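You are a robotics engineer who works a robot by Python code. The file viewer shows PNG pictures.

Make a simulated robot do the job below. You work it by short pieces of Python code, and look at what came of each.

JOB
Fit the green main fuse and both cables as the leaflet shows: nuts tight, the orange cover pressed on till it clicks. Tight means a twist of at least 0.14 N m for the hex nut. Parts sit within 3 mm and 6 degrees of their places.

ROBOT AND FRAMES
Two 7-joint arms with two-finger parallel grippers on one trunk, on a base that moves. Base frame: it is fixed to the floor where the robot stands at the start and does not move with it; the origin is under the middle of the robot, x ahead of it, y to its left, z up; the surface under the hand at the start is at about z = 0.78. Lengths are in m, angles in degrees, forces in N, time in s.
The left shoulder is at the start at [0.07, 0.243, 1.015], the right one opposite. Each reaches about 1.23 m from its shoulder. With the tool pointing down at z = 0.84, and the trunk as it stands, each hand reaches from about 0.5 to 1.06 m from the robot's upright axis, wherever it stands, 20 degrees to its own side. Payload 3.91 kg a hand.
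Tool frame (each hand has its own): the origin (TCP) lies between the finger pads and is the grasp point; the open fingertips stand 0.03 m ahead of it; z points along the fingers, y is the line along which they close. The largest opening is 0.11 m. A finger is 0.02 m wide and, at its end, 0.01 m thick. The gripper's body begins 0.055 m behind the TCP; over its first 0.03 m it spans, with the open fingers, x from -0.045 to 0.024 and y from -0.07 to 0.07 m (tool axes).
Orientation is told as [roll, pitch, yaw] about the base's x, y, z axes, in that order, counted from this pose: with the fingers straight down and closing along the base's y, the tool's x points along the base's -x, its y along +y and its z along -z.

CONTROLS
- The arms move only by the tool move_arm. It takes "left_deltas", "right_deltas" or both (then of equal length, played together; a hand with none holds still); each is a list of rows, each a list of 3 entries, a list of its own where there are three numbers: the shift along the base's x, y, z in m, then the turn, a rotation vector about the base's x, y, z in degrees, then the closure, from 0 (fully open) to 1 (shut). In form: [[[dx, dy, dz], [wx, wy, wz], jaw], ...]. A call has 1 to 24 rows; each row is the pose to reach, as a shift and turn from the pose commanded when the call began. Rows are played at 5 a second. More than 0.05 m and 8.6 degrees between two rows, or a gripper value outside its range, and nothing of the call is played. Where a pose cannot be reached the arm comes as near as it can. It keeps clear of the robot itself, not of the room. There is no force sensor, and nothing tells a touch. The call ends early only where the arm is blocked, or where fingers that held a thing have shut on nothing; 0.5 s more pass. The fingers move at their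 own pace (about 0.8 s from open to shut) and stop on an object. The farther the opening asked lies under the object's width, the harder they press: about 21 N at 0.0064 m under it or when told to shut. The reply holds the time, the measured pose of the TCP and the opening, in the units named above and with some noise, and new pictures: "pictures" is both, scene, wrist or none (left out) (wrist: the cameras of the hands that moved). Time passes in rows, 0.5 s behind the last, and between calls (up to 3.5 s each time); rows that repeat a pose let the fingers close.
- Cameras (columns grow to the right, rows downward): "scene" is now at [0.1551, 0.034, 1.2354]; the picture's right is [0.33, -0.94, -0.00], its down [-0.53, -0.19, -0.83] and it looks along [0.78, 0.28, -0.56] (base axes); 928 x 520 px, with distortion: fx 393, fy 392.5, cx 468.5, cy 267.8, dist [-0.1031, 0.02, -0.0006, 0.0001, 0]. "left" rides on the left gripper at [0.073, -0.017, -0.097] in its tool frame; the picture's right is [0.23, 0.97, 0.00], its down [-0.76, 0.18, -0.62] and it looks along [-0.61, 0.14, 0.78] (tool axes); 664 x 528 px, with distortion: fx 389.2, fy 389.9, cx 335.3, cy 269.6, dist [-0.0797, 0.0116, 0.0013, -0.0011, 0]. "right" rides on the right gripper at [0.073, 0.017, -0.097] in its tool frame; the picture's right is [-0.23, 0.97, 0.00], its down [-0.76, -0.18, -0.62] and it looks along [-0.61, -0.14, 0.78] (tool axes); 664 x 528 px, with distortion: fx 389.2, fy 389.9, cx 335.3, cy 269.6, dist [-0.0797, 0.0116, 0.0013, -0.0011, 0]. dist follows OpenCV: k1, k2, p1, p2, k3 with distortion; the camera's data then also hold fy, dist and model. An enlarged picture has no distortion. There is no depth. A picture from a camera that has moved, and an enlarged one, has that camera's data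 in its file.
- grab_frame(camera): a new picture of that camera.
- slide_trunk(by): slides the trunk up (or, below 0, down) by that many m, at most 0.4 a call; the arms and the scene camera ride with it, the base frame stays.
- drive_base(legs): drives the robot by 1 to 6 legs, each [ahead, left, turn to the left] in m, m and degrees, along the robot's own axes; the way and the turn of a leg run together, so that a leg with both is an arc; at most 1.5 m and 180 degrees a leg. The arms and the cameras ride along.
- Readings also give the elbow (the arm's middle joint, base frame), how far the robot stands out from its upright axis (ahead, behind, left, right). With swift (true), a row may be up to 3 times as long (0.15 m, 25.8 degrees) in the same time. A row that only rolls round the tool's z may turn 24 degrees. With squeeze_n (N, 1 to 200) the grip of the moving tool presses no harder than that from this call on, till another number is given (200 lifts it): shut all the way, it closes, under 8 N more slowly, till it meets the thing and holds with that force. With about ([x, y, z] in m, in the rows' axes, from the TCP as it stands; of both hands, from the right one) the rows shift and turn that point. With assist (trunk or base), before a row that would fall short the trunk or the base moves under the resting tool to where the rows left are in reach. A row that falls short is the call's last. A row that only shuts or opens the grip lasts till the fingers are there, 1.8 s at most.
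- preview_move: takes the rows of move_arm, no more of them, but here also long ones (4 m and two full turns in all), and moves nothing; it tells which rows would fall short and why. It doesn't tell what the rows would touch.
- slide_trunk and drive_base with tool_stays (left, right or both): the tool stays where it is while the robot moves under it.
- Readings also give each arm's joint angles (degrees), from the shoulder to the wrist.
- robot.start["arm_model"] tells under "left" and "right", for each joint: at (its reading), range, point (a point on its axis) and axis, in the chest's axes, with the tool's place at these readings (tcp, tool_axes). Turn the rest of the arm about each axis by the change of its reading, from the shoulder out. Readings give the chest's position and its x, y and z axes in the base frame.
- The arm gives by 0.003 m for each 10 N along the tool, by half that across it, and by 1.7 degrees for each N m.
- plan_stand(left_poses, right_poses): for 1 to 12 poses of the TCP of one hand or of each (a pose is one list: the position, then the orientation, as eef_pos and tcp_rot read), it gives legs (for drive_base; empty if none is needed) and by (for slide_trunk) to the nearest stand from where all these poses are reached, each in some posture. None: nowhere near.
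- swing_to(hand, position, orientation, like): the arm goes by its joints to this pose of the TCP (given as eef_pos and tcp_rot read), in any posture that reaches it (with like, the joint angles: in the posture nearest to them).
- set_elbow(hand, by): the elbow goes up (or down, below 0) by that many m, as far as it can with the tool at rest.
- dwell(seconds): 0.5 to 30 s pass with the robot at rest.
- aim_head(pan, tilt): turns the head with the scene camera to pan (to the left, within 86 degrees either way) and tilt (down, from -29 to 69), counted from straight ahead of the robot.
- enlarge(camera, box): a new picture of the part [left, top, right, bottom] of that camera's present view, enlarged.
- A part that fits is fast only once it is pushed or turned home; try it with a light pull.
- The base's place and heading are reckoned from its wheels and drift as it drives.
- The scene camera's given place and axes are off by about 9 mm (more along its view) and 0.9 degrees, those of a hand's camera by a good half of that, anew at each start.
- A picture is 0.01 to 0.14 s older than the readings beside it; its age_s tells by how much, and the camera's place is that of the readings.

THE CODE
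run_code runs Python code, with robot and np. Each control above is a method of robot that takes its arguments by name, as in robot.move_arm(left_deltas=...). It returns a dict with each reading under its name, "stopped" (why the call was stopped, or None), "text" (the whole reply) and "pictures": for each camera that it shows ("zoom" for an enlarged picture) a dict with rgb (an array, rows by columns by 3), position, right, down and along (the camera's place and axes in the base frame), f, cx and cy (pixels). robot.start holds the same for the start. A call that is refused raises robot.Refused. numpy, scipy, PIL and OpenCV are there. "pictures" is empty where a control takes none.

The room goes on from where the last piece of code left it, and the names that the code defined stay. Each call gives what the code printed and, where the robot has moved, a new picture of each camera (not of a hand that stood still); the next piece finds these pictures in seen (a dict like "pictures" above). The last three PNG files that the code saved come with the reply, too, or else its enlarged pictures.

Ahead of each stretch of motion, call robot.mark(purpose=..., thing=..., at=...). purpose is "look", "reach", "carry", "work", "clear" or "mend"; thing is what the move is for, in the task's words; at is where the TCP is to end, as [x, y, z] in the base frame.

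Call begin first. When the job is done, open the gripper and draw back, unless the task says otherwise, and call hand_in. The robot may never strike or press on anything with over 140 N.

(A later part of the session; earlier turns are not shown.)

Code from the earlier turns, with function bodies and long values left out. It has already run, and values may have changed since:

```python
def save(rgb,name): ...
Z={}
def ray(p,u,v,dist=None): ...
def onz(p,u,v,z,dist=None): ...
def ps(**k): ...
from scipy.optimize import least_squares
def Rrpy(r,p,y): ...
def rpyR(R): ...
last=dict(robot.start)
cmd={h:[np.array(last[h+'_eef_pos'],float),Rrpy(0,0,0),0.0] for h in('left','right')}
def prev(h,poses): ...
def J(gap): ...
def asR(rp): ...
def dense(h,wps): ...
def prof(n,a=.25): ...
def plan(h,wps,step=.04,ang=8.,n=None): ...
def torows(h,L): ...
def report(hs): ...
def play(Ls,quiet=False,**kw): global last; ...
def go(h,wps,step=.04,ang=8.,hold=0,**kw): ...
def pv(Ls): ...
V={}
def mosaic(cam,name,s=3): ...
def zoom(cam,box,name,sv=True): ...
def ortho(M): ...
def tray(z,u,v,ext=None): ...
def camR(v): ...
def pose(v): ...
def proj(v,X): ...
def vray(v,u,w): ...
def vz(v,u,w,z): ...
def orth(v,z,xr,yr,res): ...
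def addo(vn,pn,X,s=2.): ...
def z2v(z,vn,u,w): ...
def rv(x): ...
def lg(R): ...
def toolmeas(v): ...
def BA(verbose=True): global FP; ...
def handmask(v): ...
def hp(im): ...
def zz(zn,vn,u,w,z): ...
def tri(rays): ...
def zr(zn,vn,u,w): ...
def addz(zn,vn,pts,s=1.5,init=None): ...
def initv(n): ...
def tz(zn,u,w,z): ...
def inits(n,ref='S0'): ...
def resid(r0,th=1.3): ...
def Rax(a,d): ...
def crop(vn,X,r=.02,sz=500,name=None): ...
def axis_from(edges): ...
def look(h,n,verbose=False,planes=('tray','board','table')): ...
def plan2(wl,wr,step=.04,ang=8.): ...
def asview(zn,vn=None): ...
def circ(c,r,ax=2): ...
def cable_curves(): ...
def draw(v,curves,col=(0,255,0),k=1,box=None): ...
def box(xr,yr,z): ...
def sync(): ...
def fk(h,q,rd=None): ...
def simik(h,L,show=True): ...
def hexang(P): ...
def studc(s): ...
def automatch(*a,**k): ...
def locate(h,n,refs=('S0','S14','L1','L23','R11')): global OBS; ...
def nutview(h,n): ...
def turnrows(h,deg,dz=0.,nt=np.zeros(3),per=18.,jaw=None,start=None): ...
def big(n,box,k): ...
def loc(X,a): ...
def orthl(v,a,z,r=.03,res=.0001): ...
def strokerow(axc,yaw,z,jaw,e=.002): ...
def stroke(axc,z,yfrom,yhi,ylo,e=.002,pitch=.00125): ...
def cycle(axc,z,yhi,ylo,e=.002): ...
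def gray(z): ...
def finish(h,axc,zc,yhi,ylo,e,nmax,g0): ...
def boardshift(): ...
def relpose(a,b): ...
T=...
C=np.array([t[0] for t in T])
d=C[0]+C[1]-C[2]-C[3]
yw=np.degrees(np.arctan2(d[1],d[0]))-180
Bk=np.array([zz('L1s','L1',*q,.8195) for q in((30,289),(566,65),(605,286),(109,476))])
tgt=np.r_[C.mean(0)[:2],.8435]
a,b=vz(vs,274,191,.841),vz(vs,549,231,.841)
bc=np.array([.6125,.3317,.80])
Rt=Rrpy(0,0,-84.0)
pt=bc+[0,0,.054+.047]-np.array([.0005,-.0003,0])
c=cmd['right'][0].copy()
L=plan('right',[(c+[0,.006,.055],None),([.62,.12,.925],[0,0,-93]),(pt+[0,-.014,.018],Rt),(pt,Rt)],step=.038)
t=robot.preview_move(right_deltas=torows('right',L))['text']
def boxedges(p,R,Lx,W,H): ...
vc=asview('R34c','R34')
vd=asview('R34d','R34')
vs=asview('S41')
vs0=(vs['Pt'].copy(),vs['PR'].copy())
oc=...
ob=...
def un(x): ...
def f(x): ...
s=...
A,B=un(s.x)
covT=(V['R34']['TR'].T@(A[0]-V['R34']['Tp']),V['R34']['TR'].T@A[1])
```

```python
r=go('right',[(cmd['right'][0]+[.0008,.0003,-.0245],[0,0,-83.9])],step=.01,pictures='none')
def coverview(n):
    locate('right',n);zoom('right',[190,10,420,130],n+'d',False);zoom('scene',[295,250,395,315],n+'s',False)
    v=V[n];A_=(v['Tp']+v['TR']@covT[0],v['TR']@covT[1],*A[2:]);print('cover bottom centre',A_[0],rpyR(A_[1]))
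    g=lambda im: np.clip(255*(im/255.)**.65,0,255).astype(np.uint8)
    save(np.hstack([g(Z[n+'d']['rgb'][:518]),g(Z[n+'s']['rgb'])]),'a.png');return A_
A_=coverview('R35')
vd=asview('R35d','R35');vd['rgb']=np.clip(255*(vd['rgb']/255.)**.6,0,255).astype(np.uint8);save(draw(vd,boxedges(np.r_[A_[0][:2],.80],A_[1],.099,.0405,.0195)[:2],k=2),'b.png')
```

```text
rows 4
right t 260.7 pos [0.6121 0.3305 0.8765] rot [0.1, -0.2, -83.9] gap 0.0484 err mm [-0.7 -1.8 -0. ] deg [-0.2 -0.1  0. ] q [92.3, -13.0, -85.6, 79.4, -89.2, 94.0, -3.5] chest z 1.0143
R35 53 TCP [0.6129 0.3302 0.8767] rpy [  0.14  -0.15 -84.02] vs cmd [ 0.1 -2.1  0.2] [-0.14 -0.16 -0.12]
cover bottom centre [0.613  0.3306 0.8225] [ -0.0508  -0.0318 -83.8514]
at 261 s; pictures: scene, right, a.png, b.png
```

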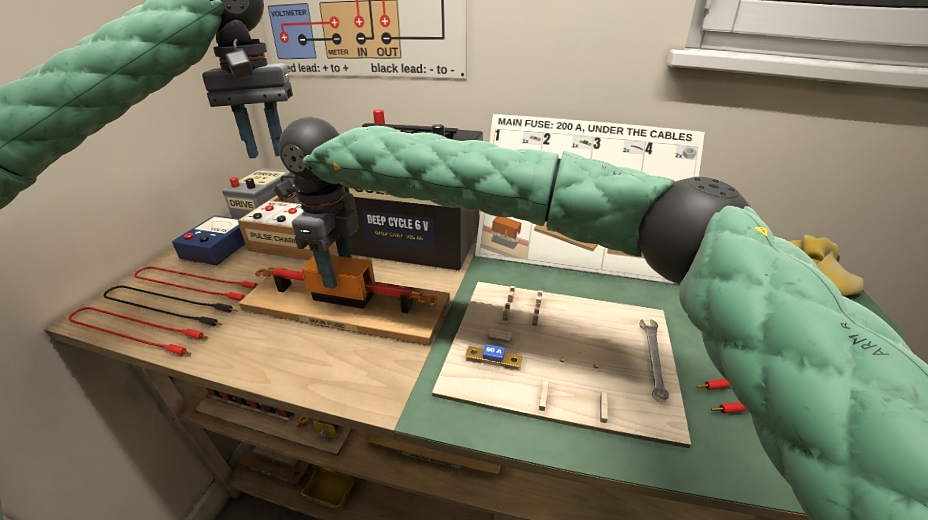

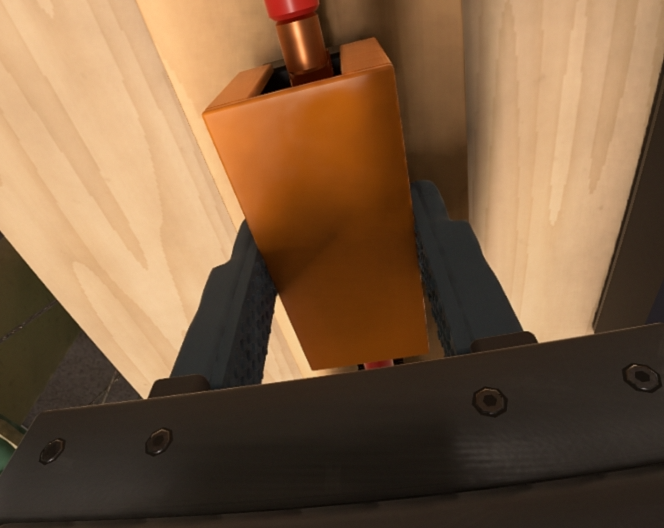

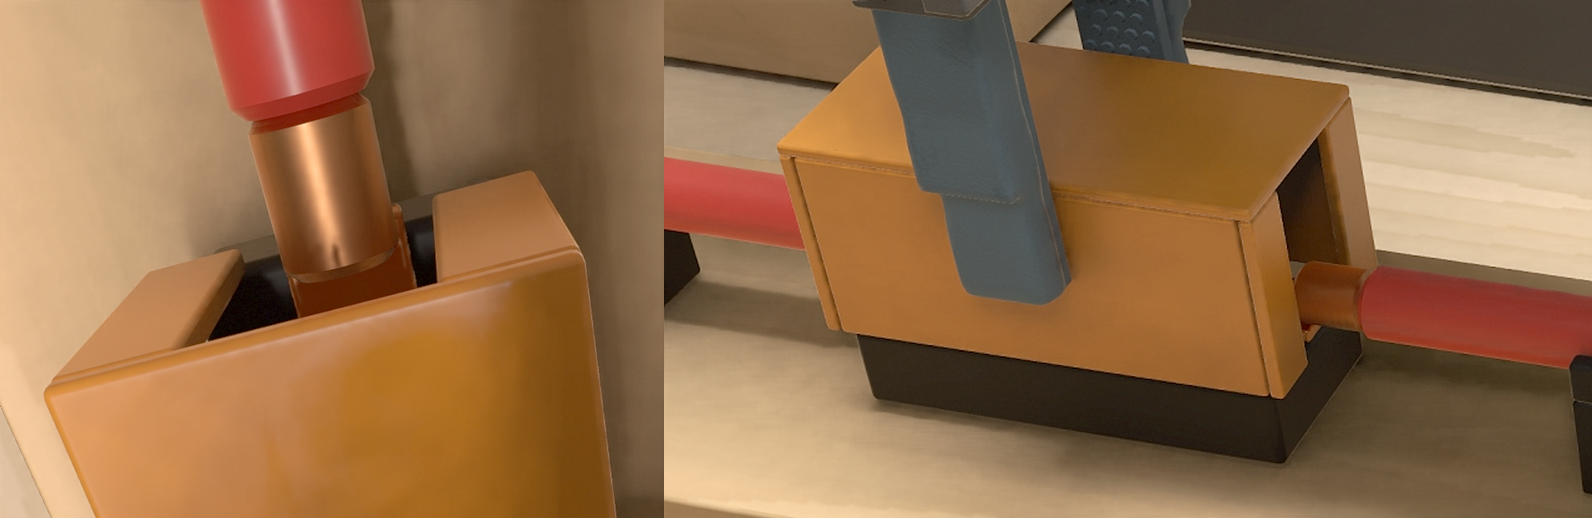

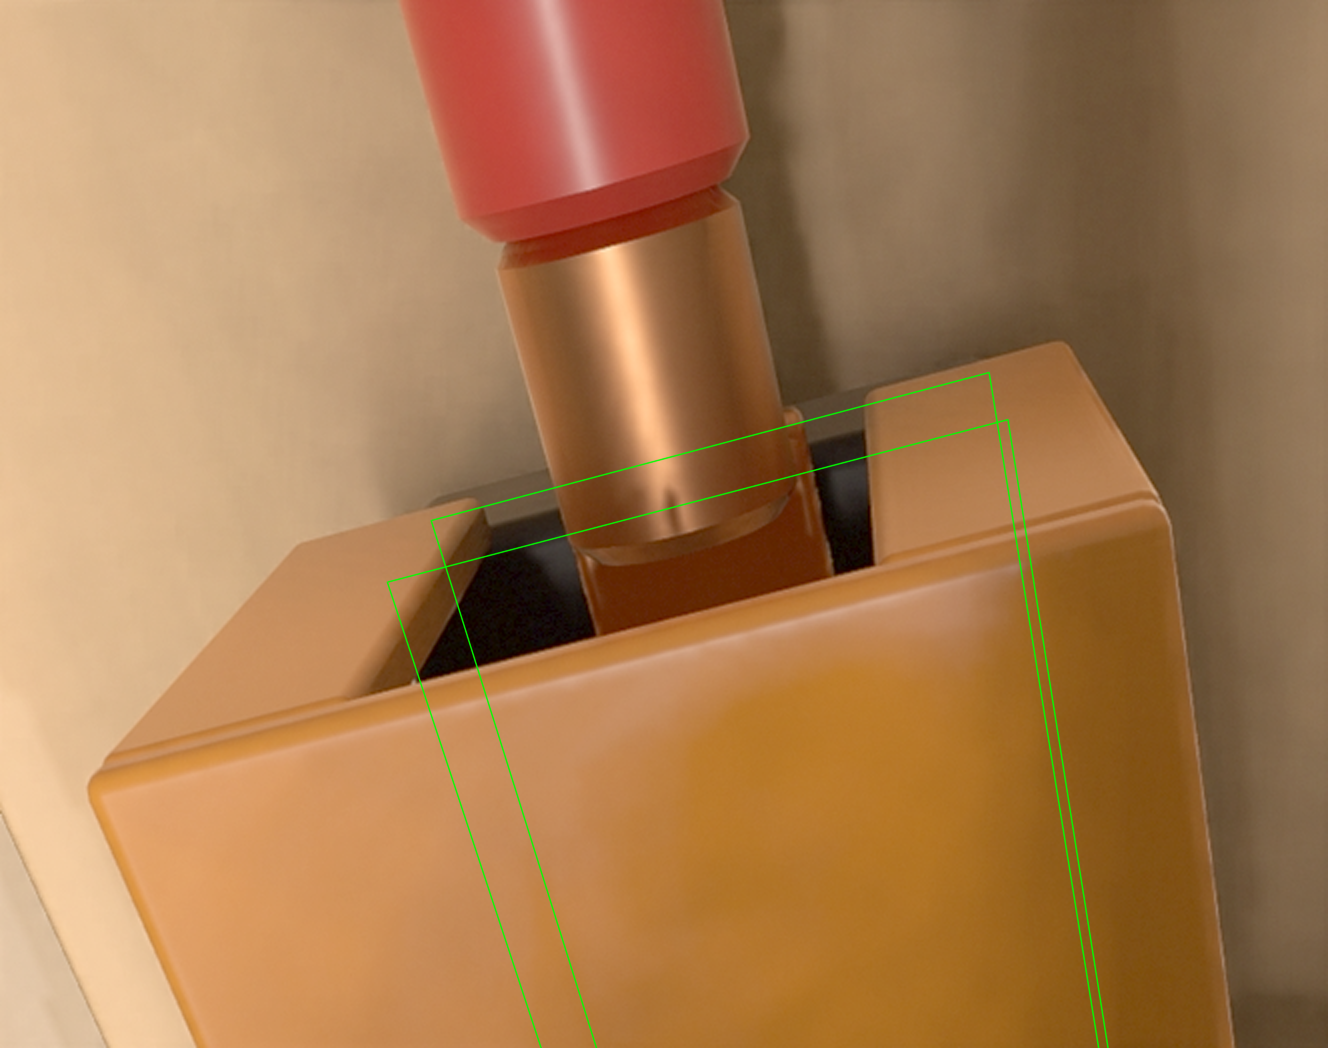

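```python
c=cmd['right'][0].copy();R_=cmd['right'][1].copy()
r=play({'right':[(c+R_@[.0015,.0002,dz],R_,1.) for dz in(.0003,.002,.005,.009)]},pictures='none')
A_=coverview('R36')
```

```text
right t 261.8 pos [0.6125 0.3323 0.8681] rot [0.1, -0.4, -84.1] gap 0.0484 err mm [-0.3 -1.5  0.6] deg [-0.4 -0.1 -0.2] q [91.9, -13.3, -86.1, 79.0, -89.5, 93.8, -3.5] chest z 1.0143
R36 58 TCP [0.6128 0.3321 0.868 ] rpy [  0.08  -0.39 -84.15] vs cmd [-0.  -1.7  0.5] [-0.38 -0.12 -0.25]
cover bottom centre [0.6129 0.3322 0.8138] [ -0.1145  -0.2729 -83.9882]
at 262 s; pictures: scene, right, a.png
```

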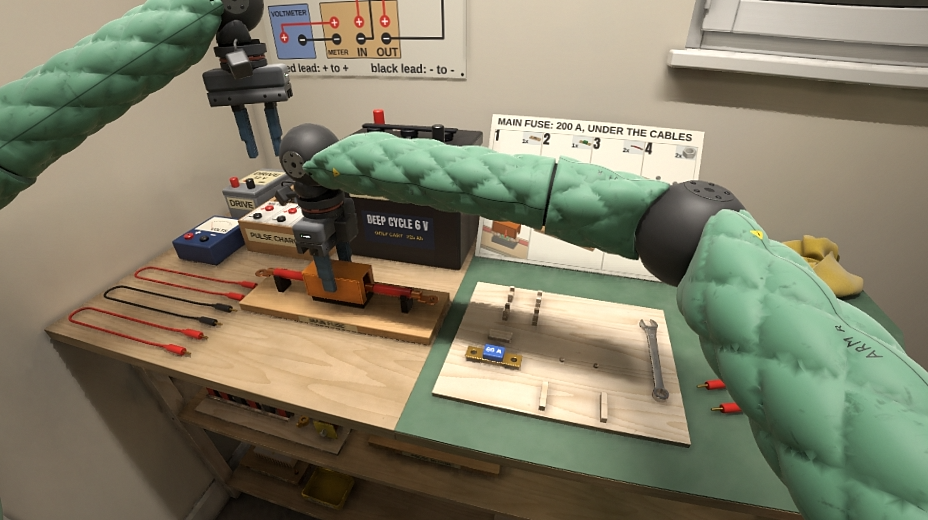

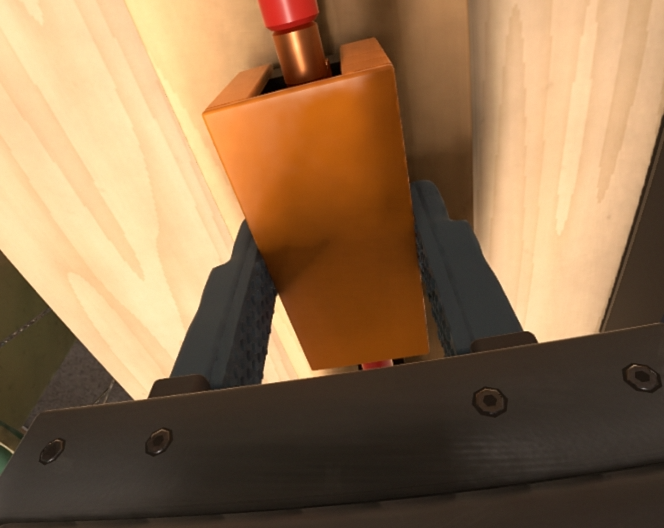

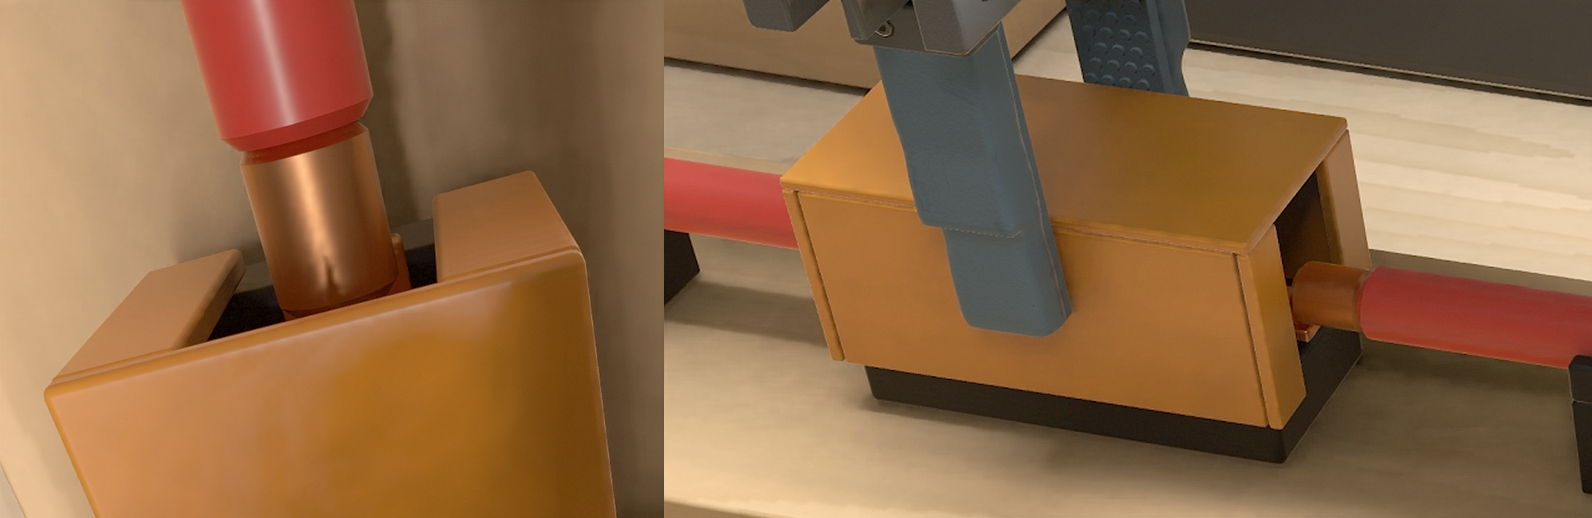

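```python
robot.mark(purpose='work',thing='orange cover (press on till it clicks)',at=[.6128,.332,.854])
c=cmd['right'][0].copy()
r=play({'right':[(c+[0,0,-dz],R_,1.) for dz in(.004,.009,.013,.016,.019)]},pictures='none')
A_=coverview('R37')
```

```text
right t 263.1 pos [0.6121 0.3325 0.8533] rot [0.0, -0.4, -84.1] gap 0.0484 err mm [-0.7 -1.3  4.8] deg [-0.4 -0.  -0.2] q [91.0, -13.4, -86.9, 78.8, -90.1, 93.1, -3.5] chest z 1.0129
R37 49 TCP [0.613  0.3317 0.8544] rpy [ -0.02  -0.36 -84.27] vs cmd [ 0.1 -2.1  5.9] [-0.36 -0.02 -0.37]
cover bottom centre [0.613  0.3319 0.8002] [ -0.2139  -0.2397 -84.0998]
at 263 s; pictures: scene, right, a.png
```

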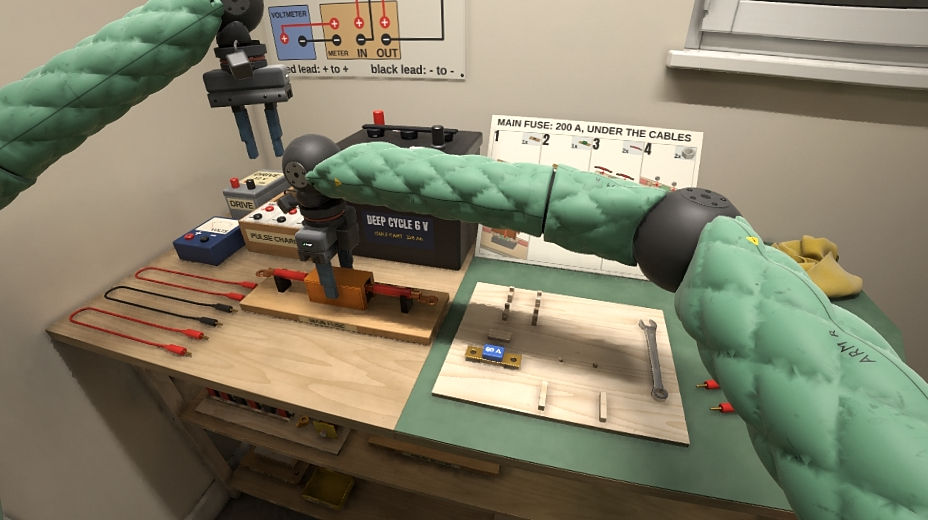

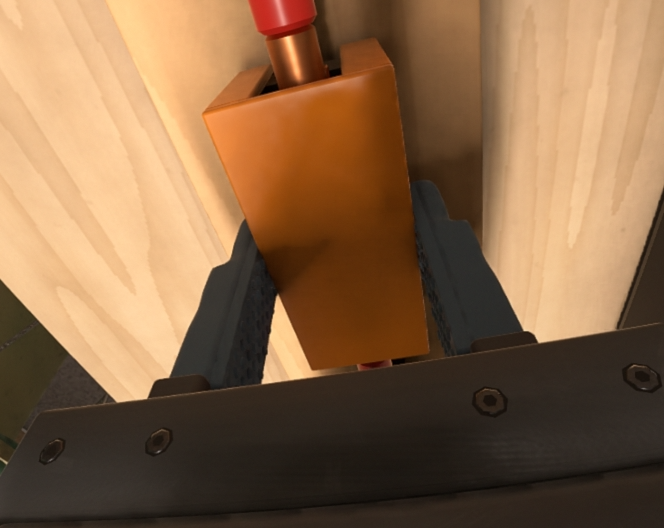

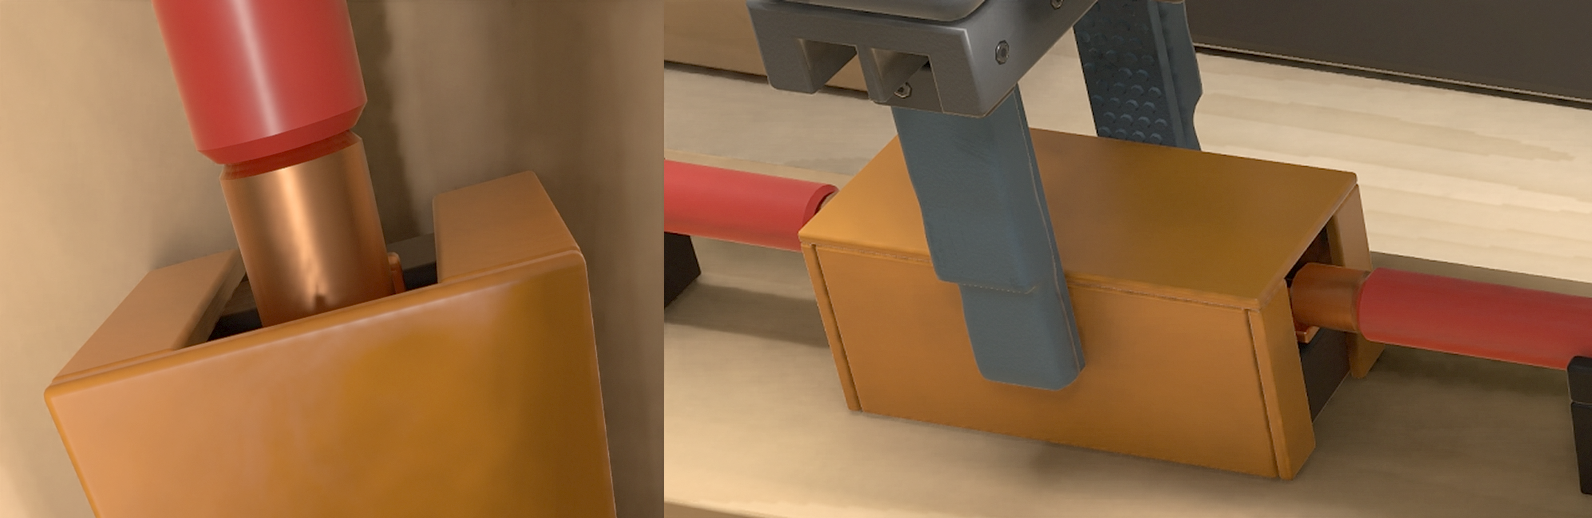

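```python
robot.mark(purpose='work',thing='orange cover (check with a light pull)',at=[.6128,.332,.858])
c=cmd['right'][0].copy()
r=play({'right':[(c+[0,0,dz],R_,1.) for dz in(.002,.004,.0055,.007,.0085,.0098)]},pictures='none',squeeze_n=3)
A_=coverview('R38')
```

```text
right t 264.7 pos [0.6129 0.3333 0.8573] rot [-0.1, 0.1, -83.8] gap 0.0491 err mm [ 0.1 -0.5 -1. ] deg [0.1 0.1 0.1] q [91.1, -13.1, -86.6, 79.3, -89.9, 92.8, -3.8] chest z 1.0125
R38 52 TCP [0.6134 0.3323 0.8567] rpy [ -0.11   0.09 -83.85] vs cmd [ 0.6 -1.5 -1.6] [0.08 0.12 0.05]
cover bottom centre [0.6133 0.3328 0.8025] [ -0.304    0.2094 -83.685 ]
at 265 s; pictures: scene, a.png
```

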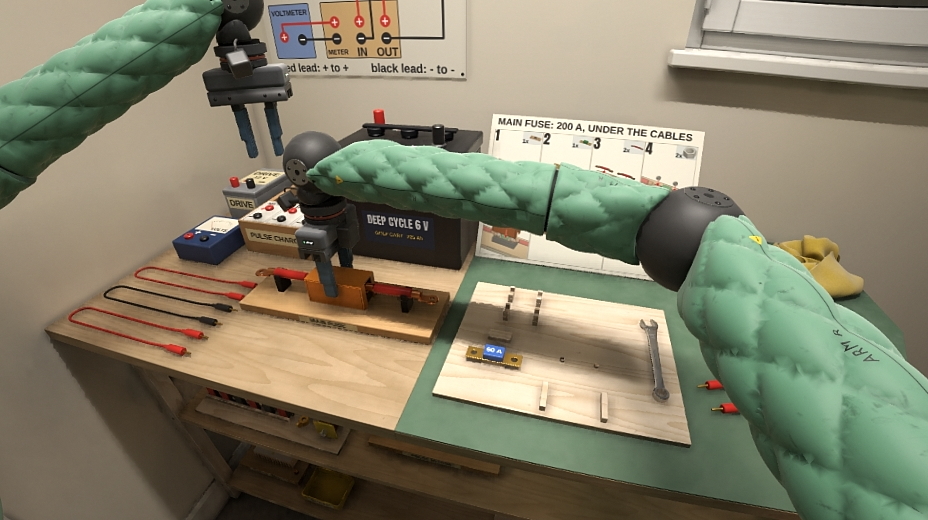

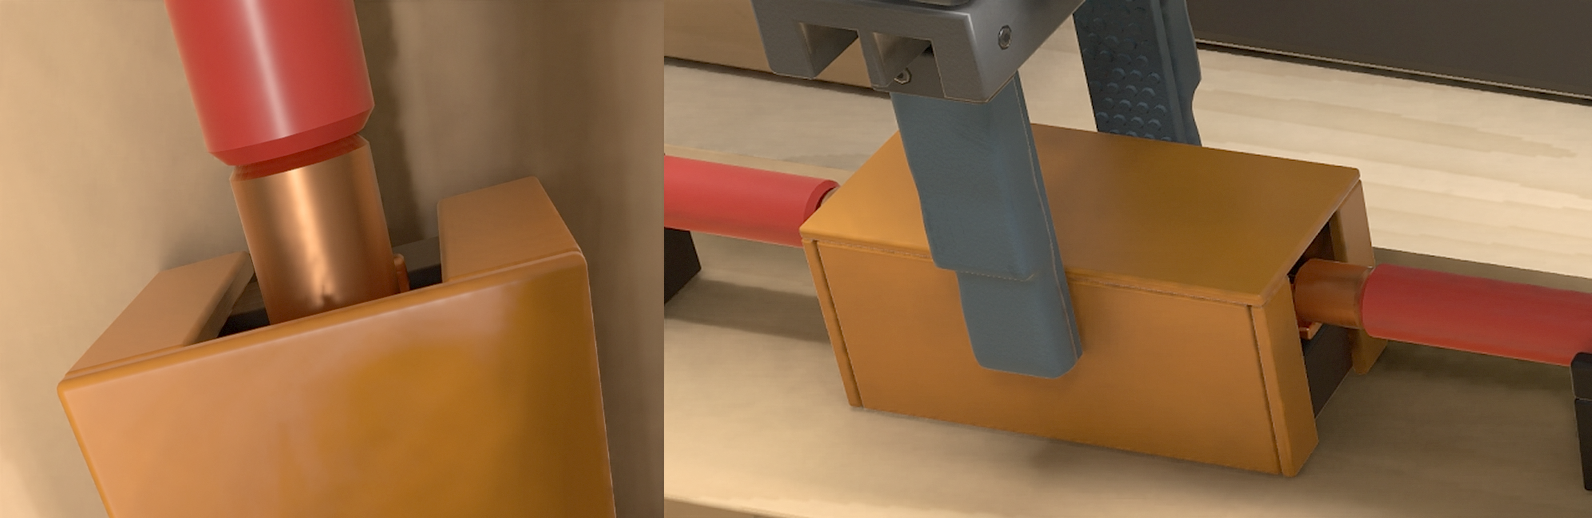

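```python
robot.mark(purpose='clear',thing='orange cover',at=[.60,.02,1.0])
r=go('right',[(cmd['right'][0],None,J(.07))],pictures='none',squeeze_n=200)
c=cmd['right'][0].copy()
LR=plan('right',[(c+[0,-.008,.04],None),([.60,.02,1.0],None,0.)],step=.04)
LL=[(cmd['left'][0].copy(),cmd['left'][1].copy(),cmd['left'][2]*(1-s)) for s in np.clip(np.linspace(-.6,1.2,len(LR)),0,1)]
r=play({'left':LL,'right':LR},pictures='none')
zoom('scene',[235,240,465,360],'F1');zoom('scene',[295,255,395,320],'F2')
mosaic('scene','SF');inits('SF')
save(np.vstack([orth(V[n],.785,(.36,.95),(-.6,.86),.001) for n in('S0','SF')]),'F3.png')
```

```text
rows 1
right t 265.5 pos [0.6139 0.3323 0.8582] rot [-0.1, 0.1, -83.8] gap 0.0699 err mm [ 1.1 -1.5 -0.1] deg [0.1 0.1 0.1] q [91.2, -13.1, -86.5, 79.1, -89.8, 92.9, -3.9] chest z 1.0126
left t 268.9 pos [0.6404 0.4493 1.0693] rot [0.0, 0.0, 30.2] gap 0.1098 err mm [ 0.4 -0.7 -0.7] deg [0.  0.  0.2] q [98.0, 75.5, -71.1, 107.0, 99.9, -114.5, 64.0] chest z 1.0156
right t 268.9 pos [0.6022 0.0193 1.0026] rot [-0.3, 0.2, -83.7] gap 0.1103 err mm [ 2.2 -0.7  2.6] deg [0.2 0.3 0.2] q [98.7, 19.3, -78.7, 110.8, -77.3, 99.8, -2.9] chest z 1.0156
at 269 s; pictures: scene, right, left, F1.png, F2.png, F3.png
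```

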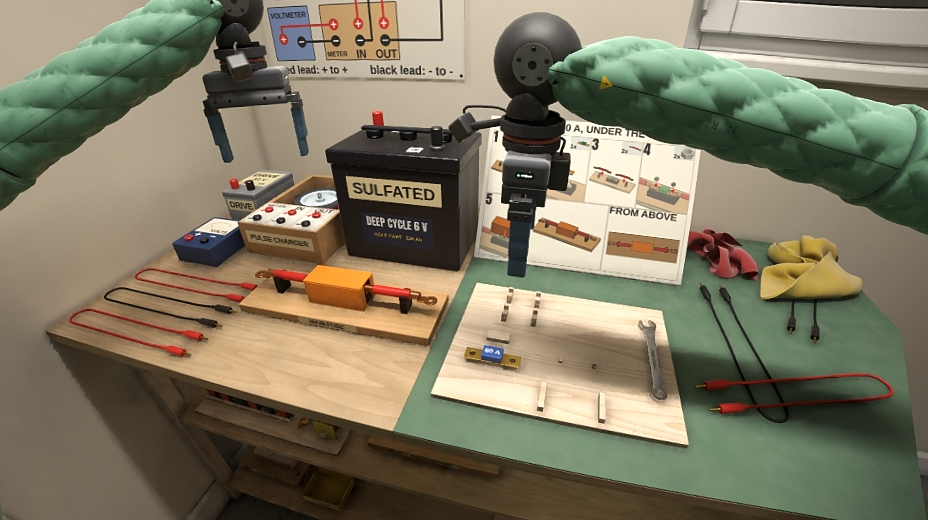

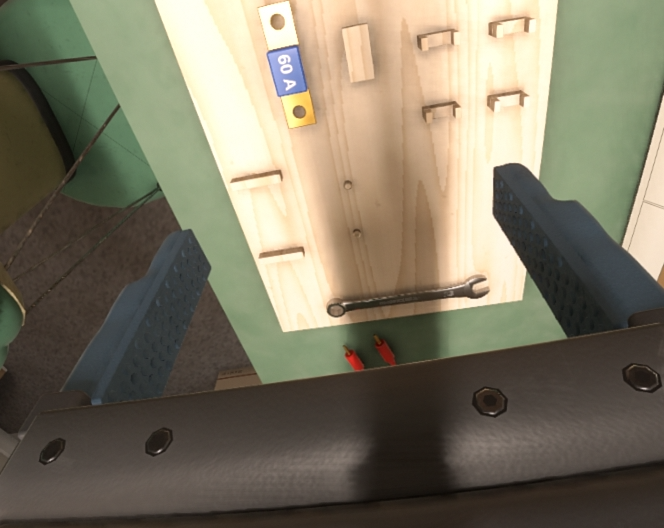

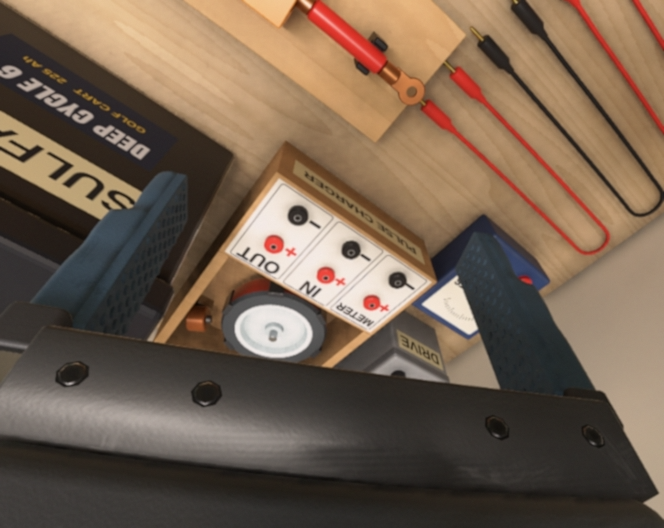

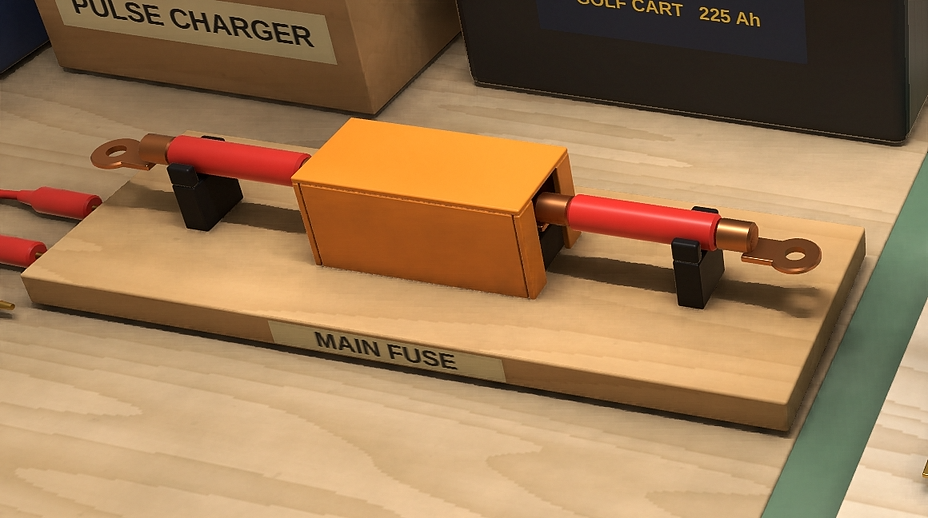

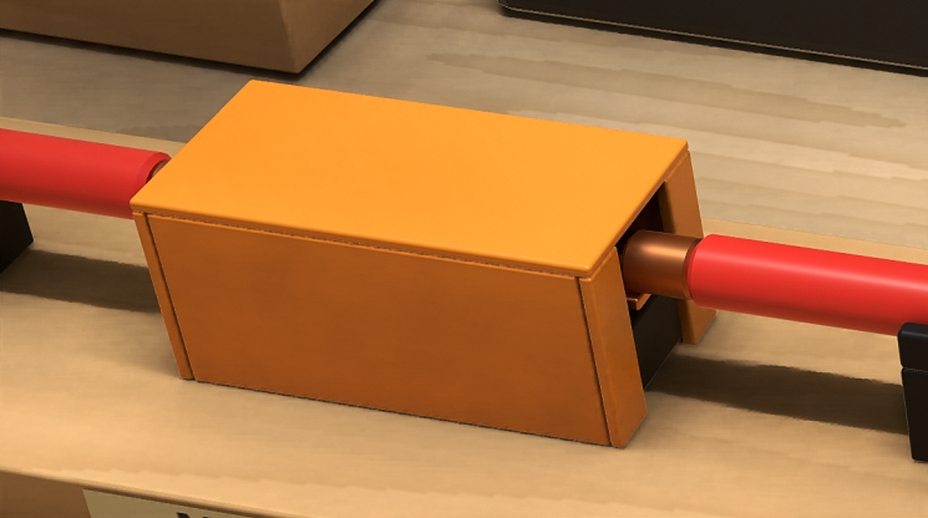

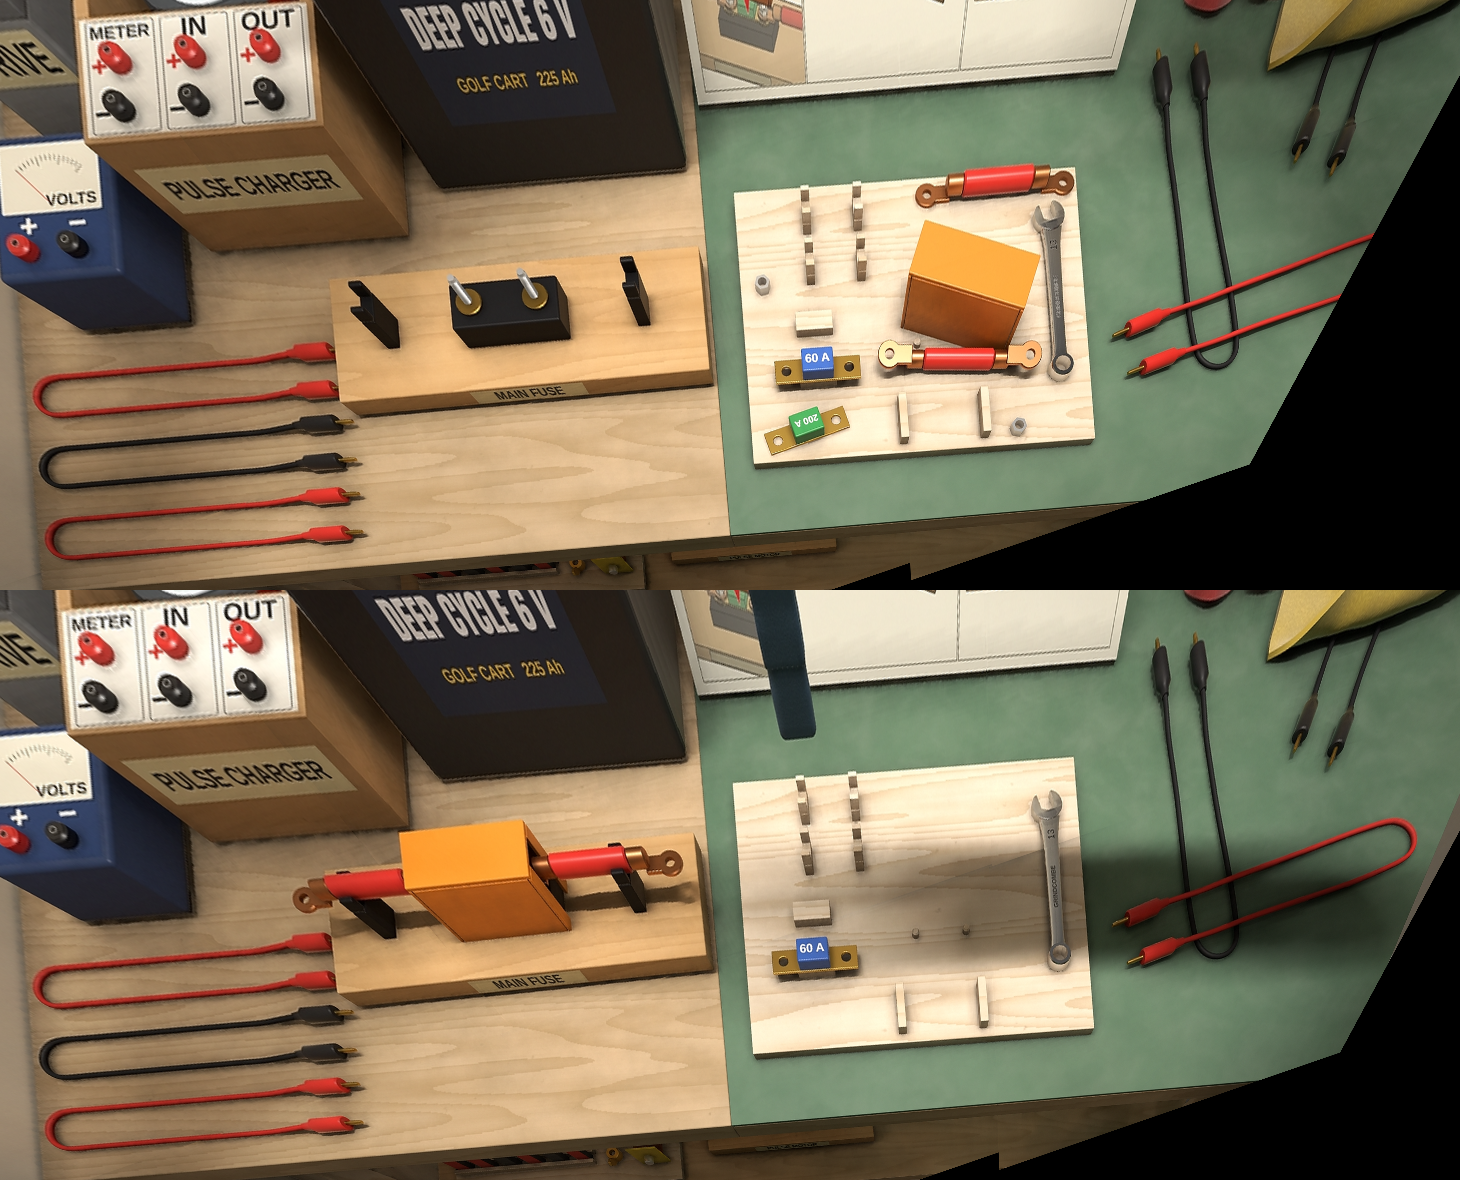

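Request:
hand_in()

```text
Handed in.
```

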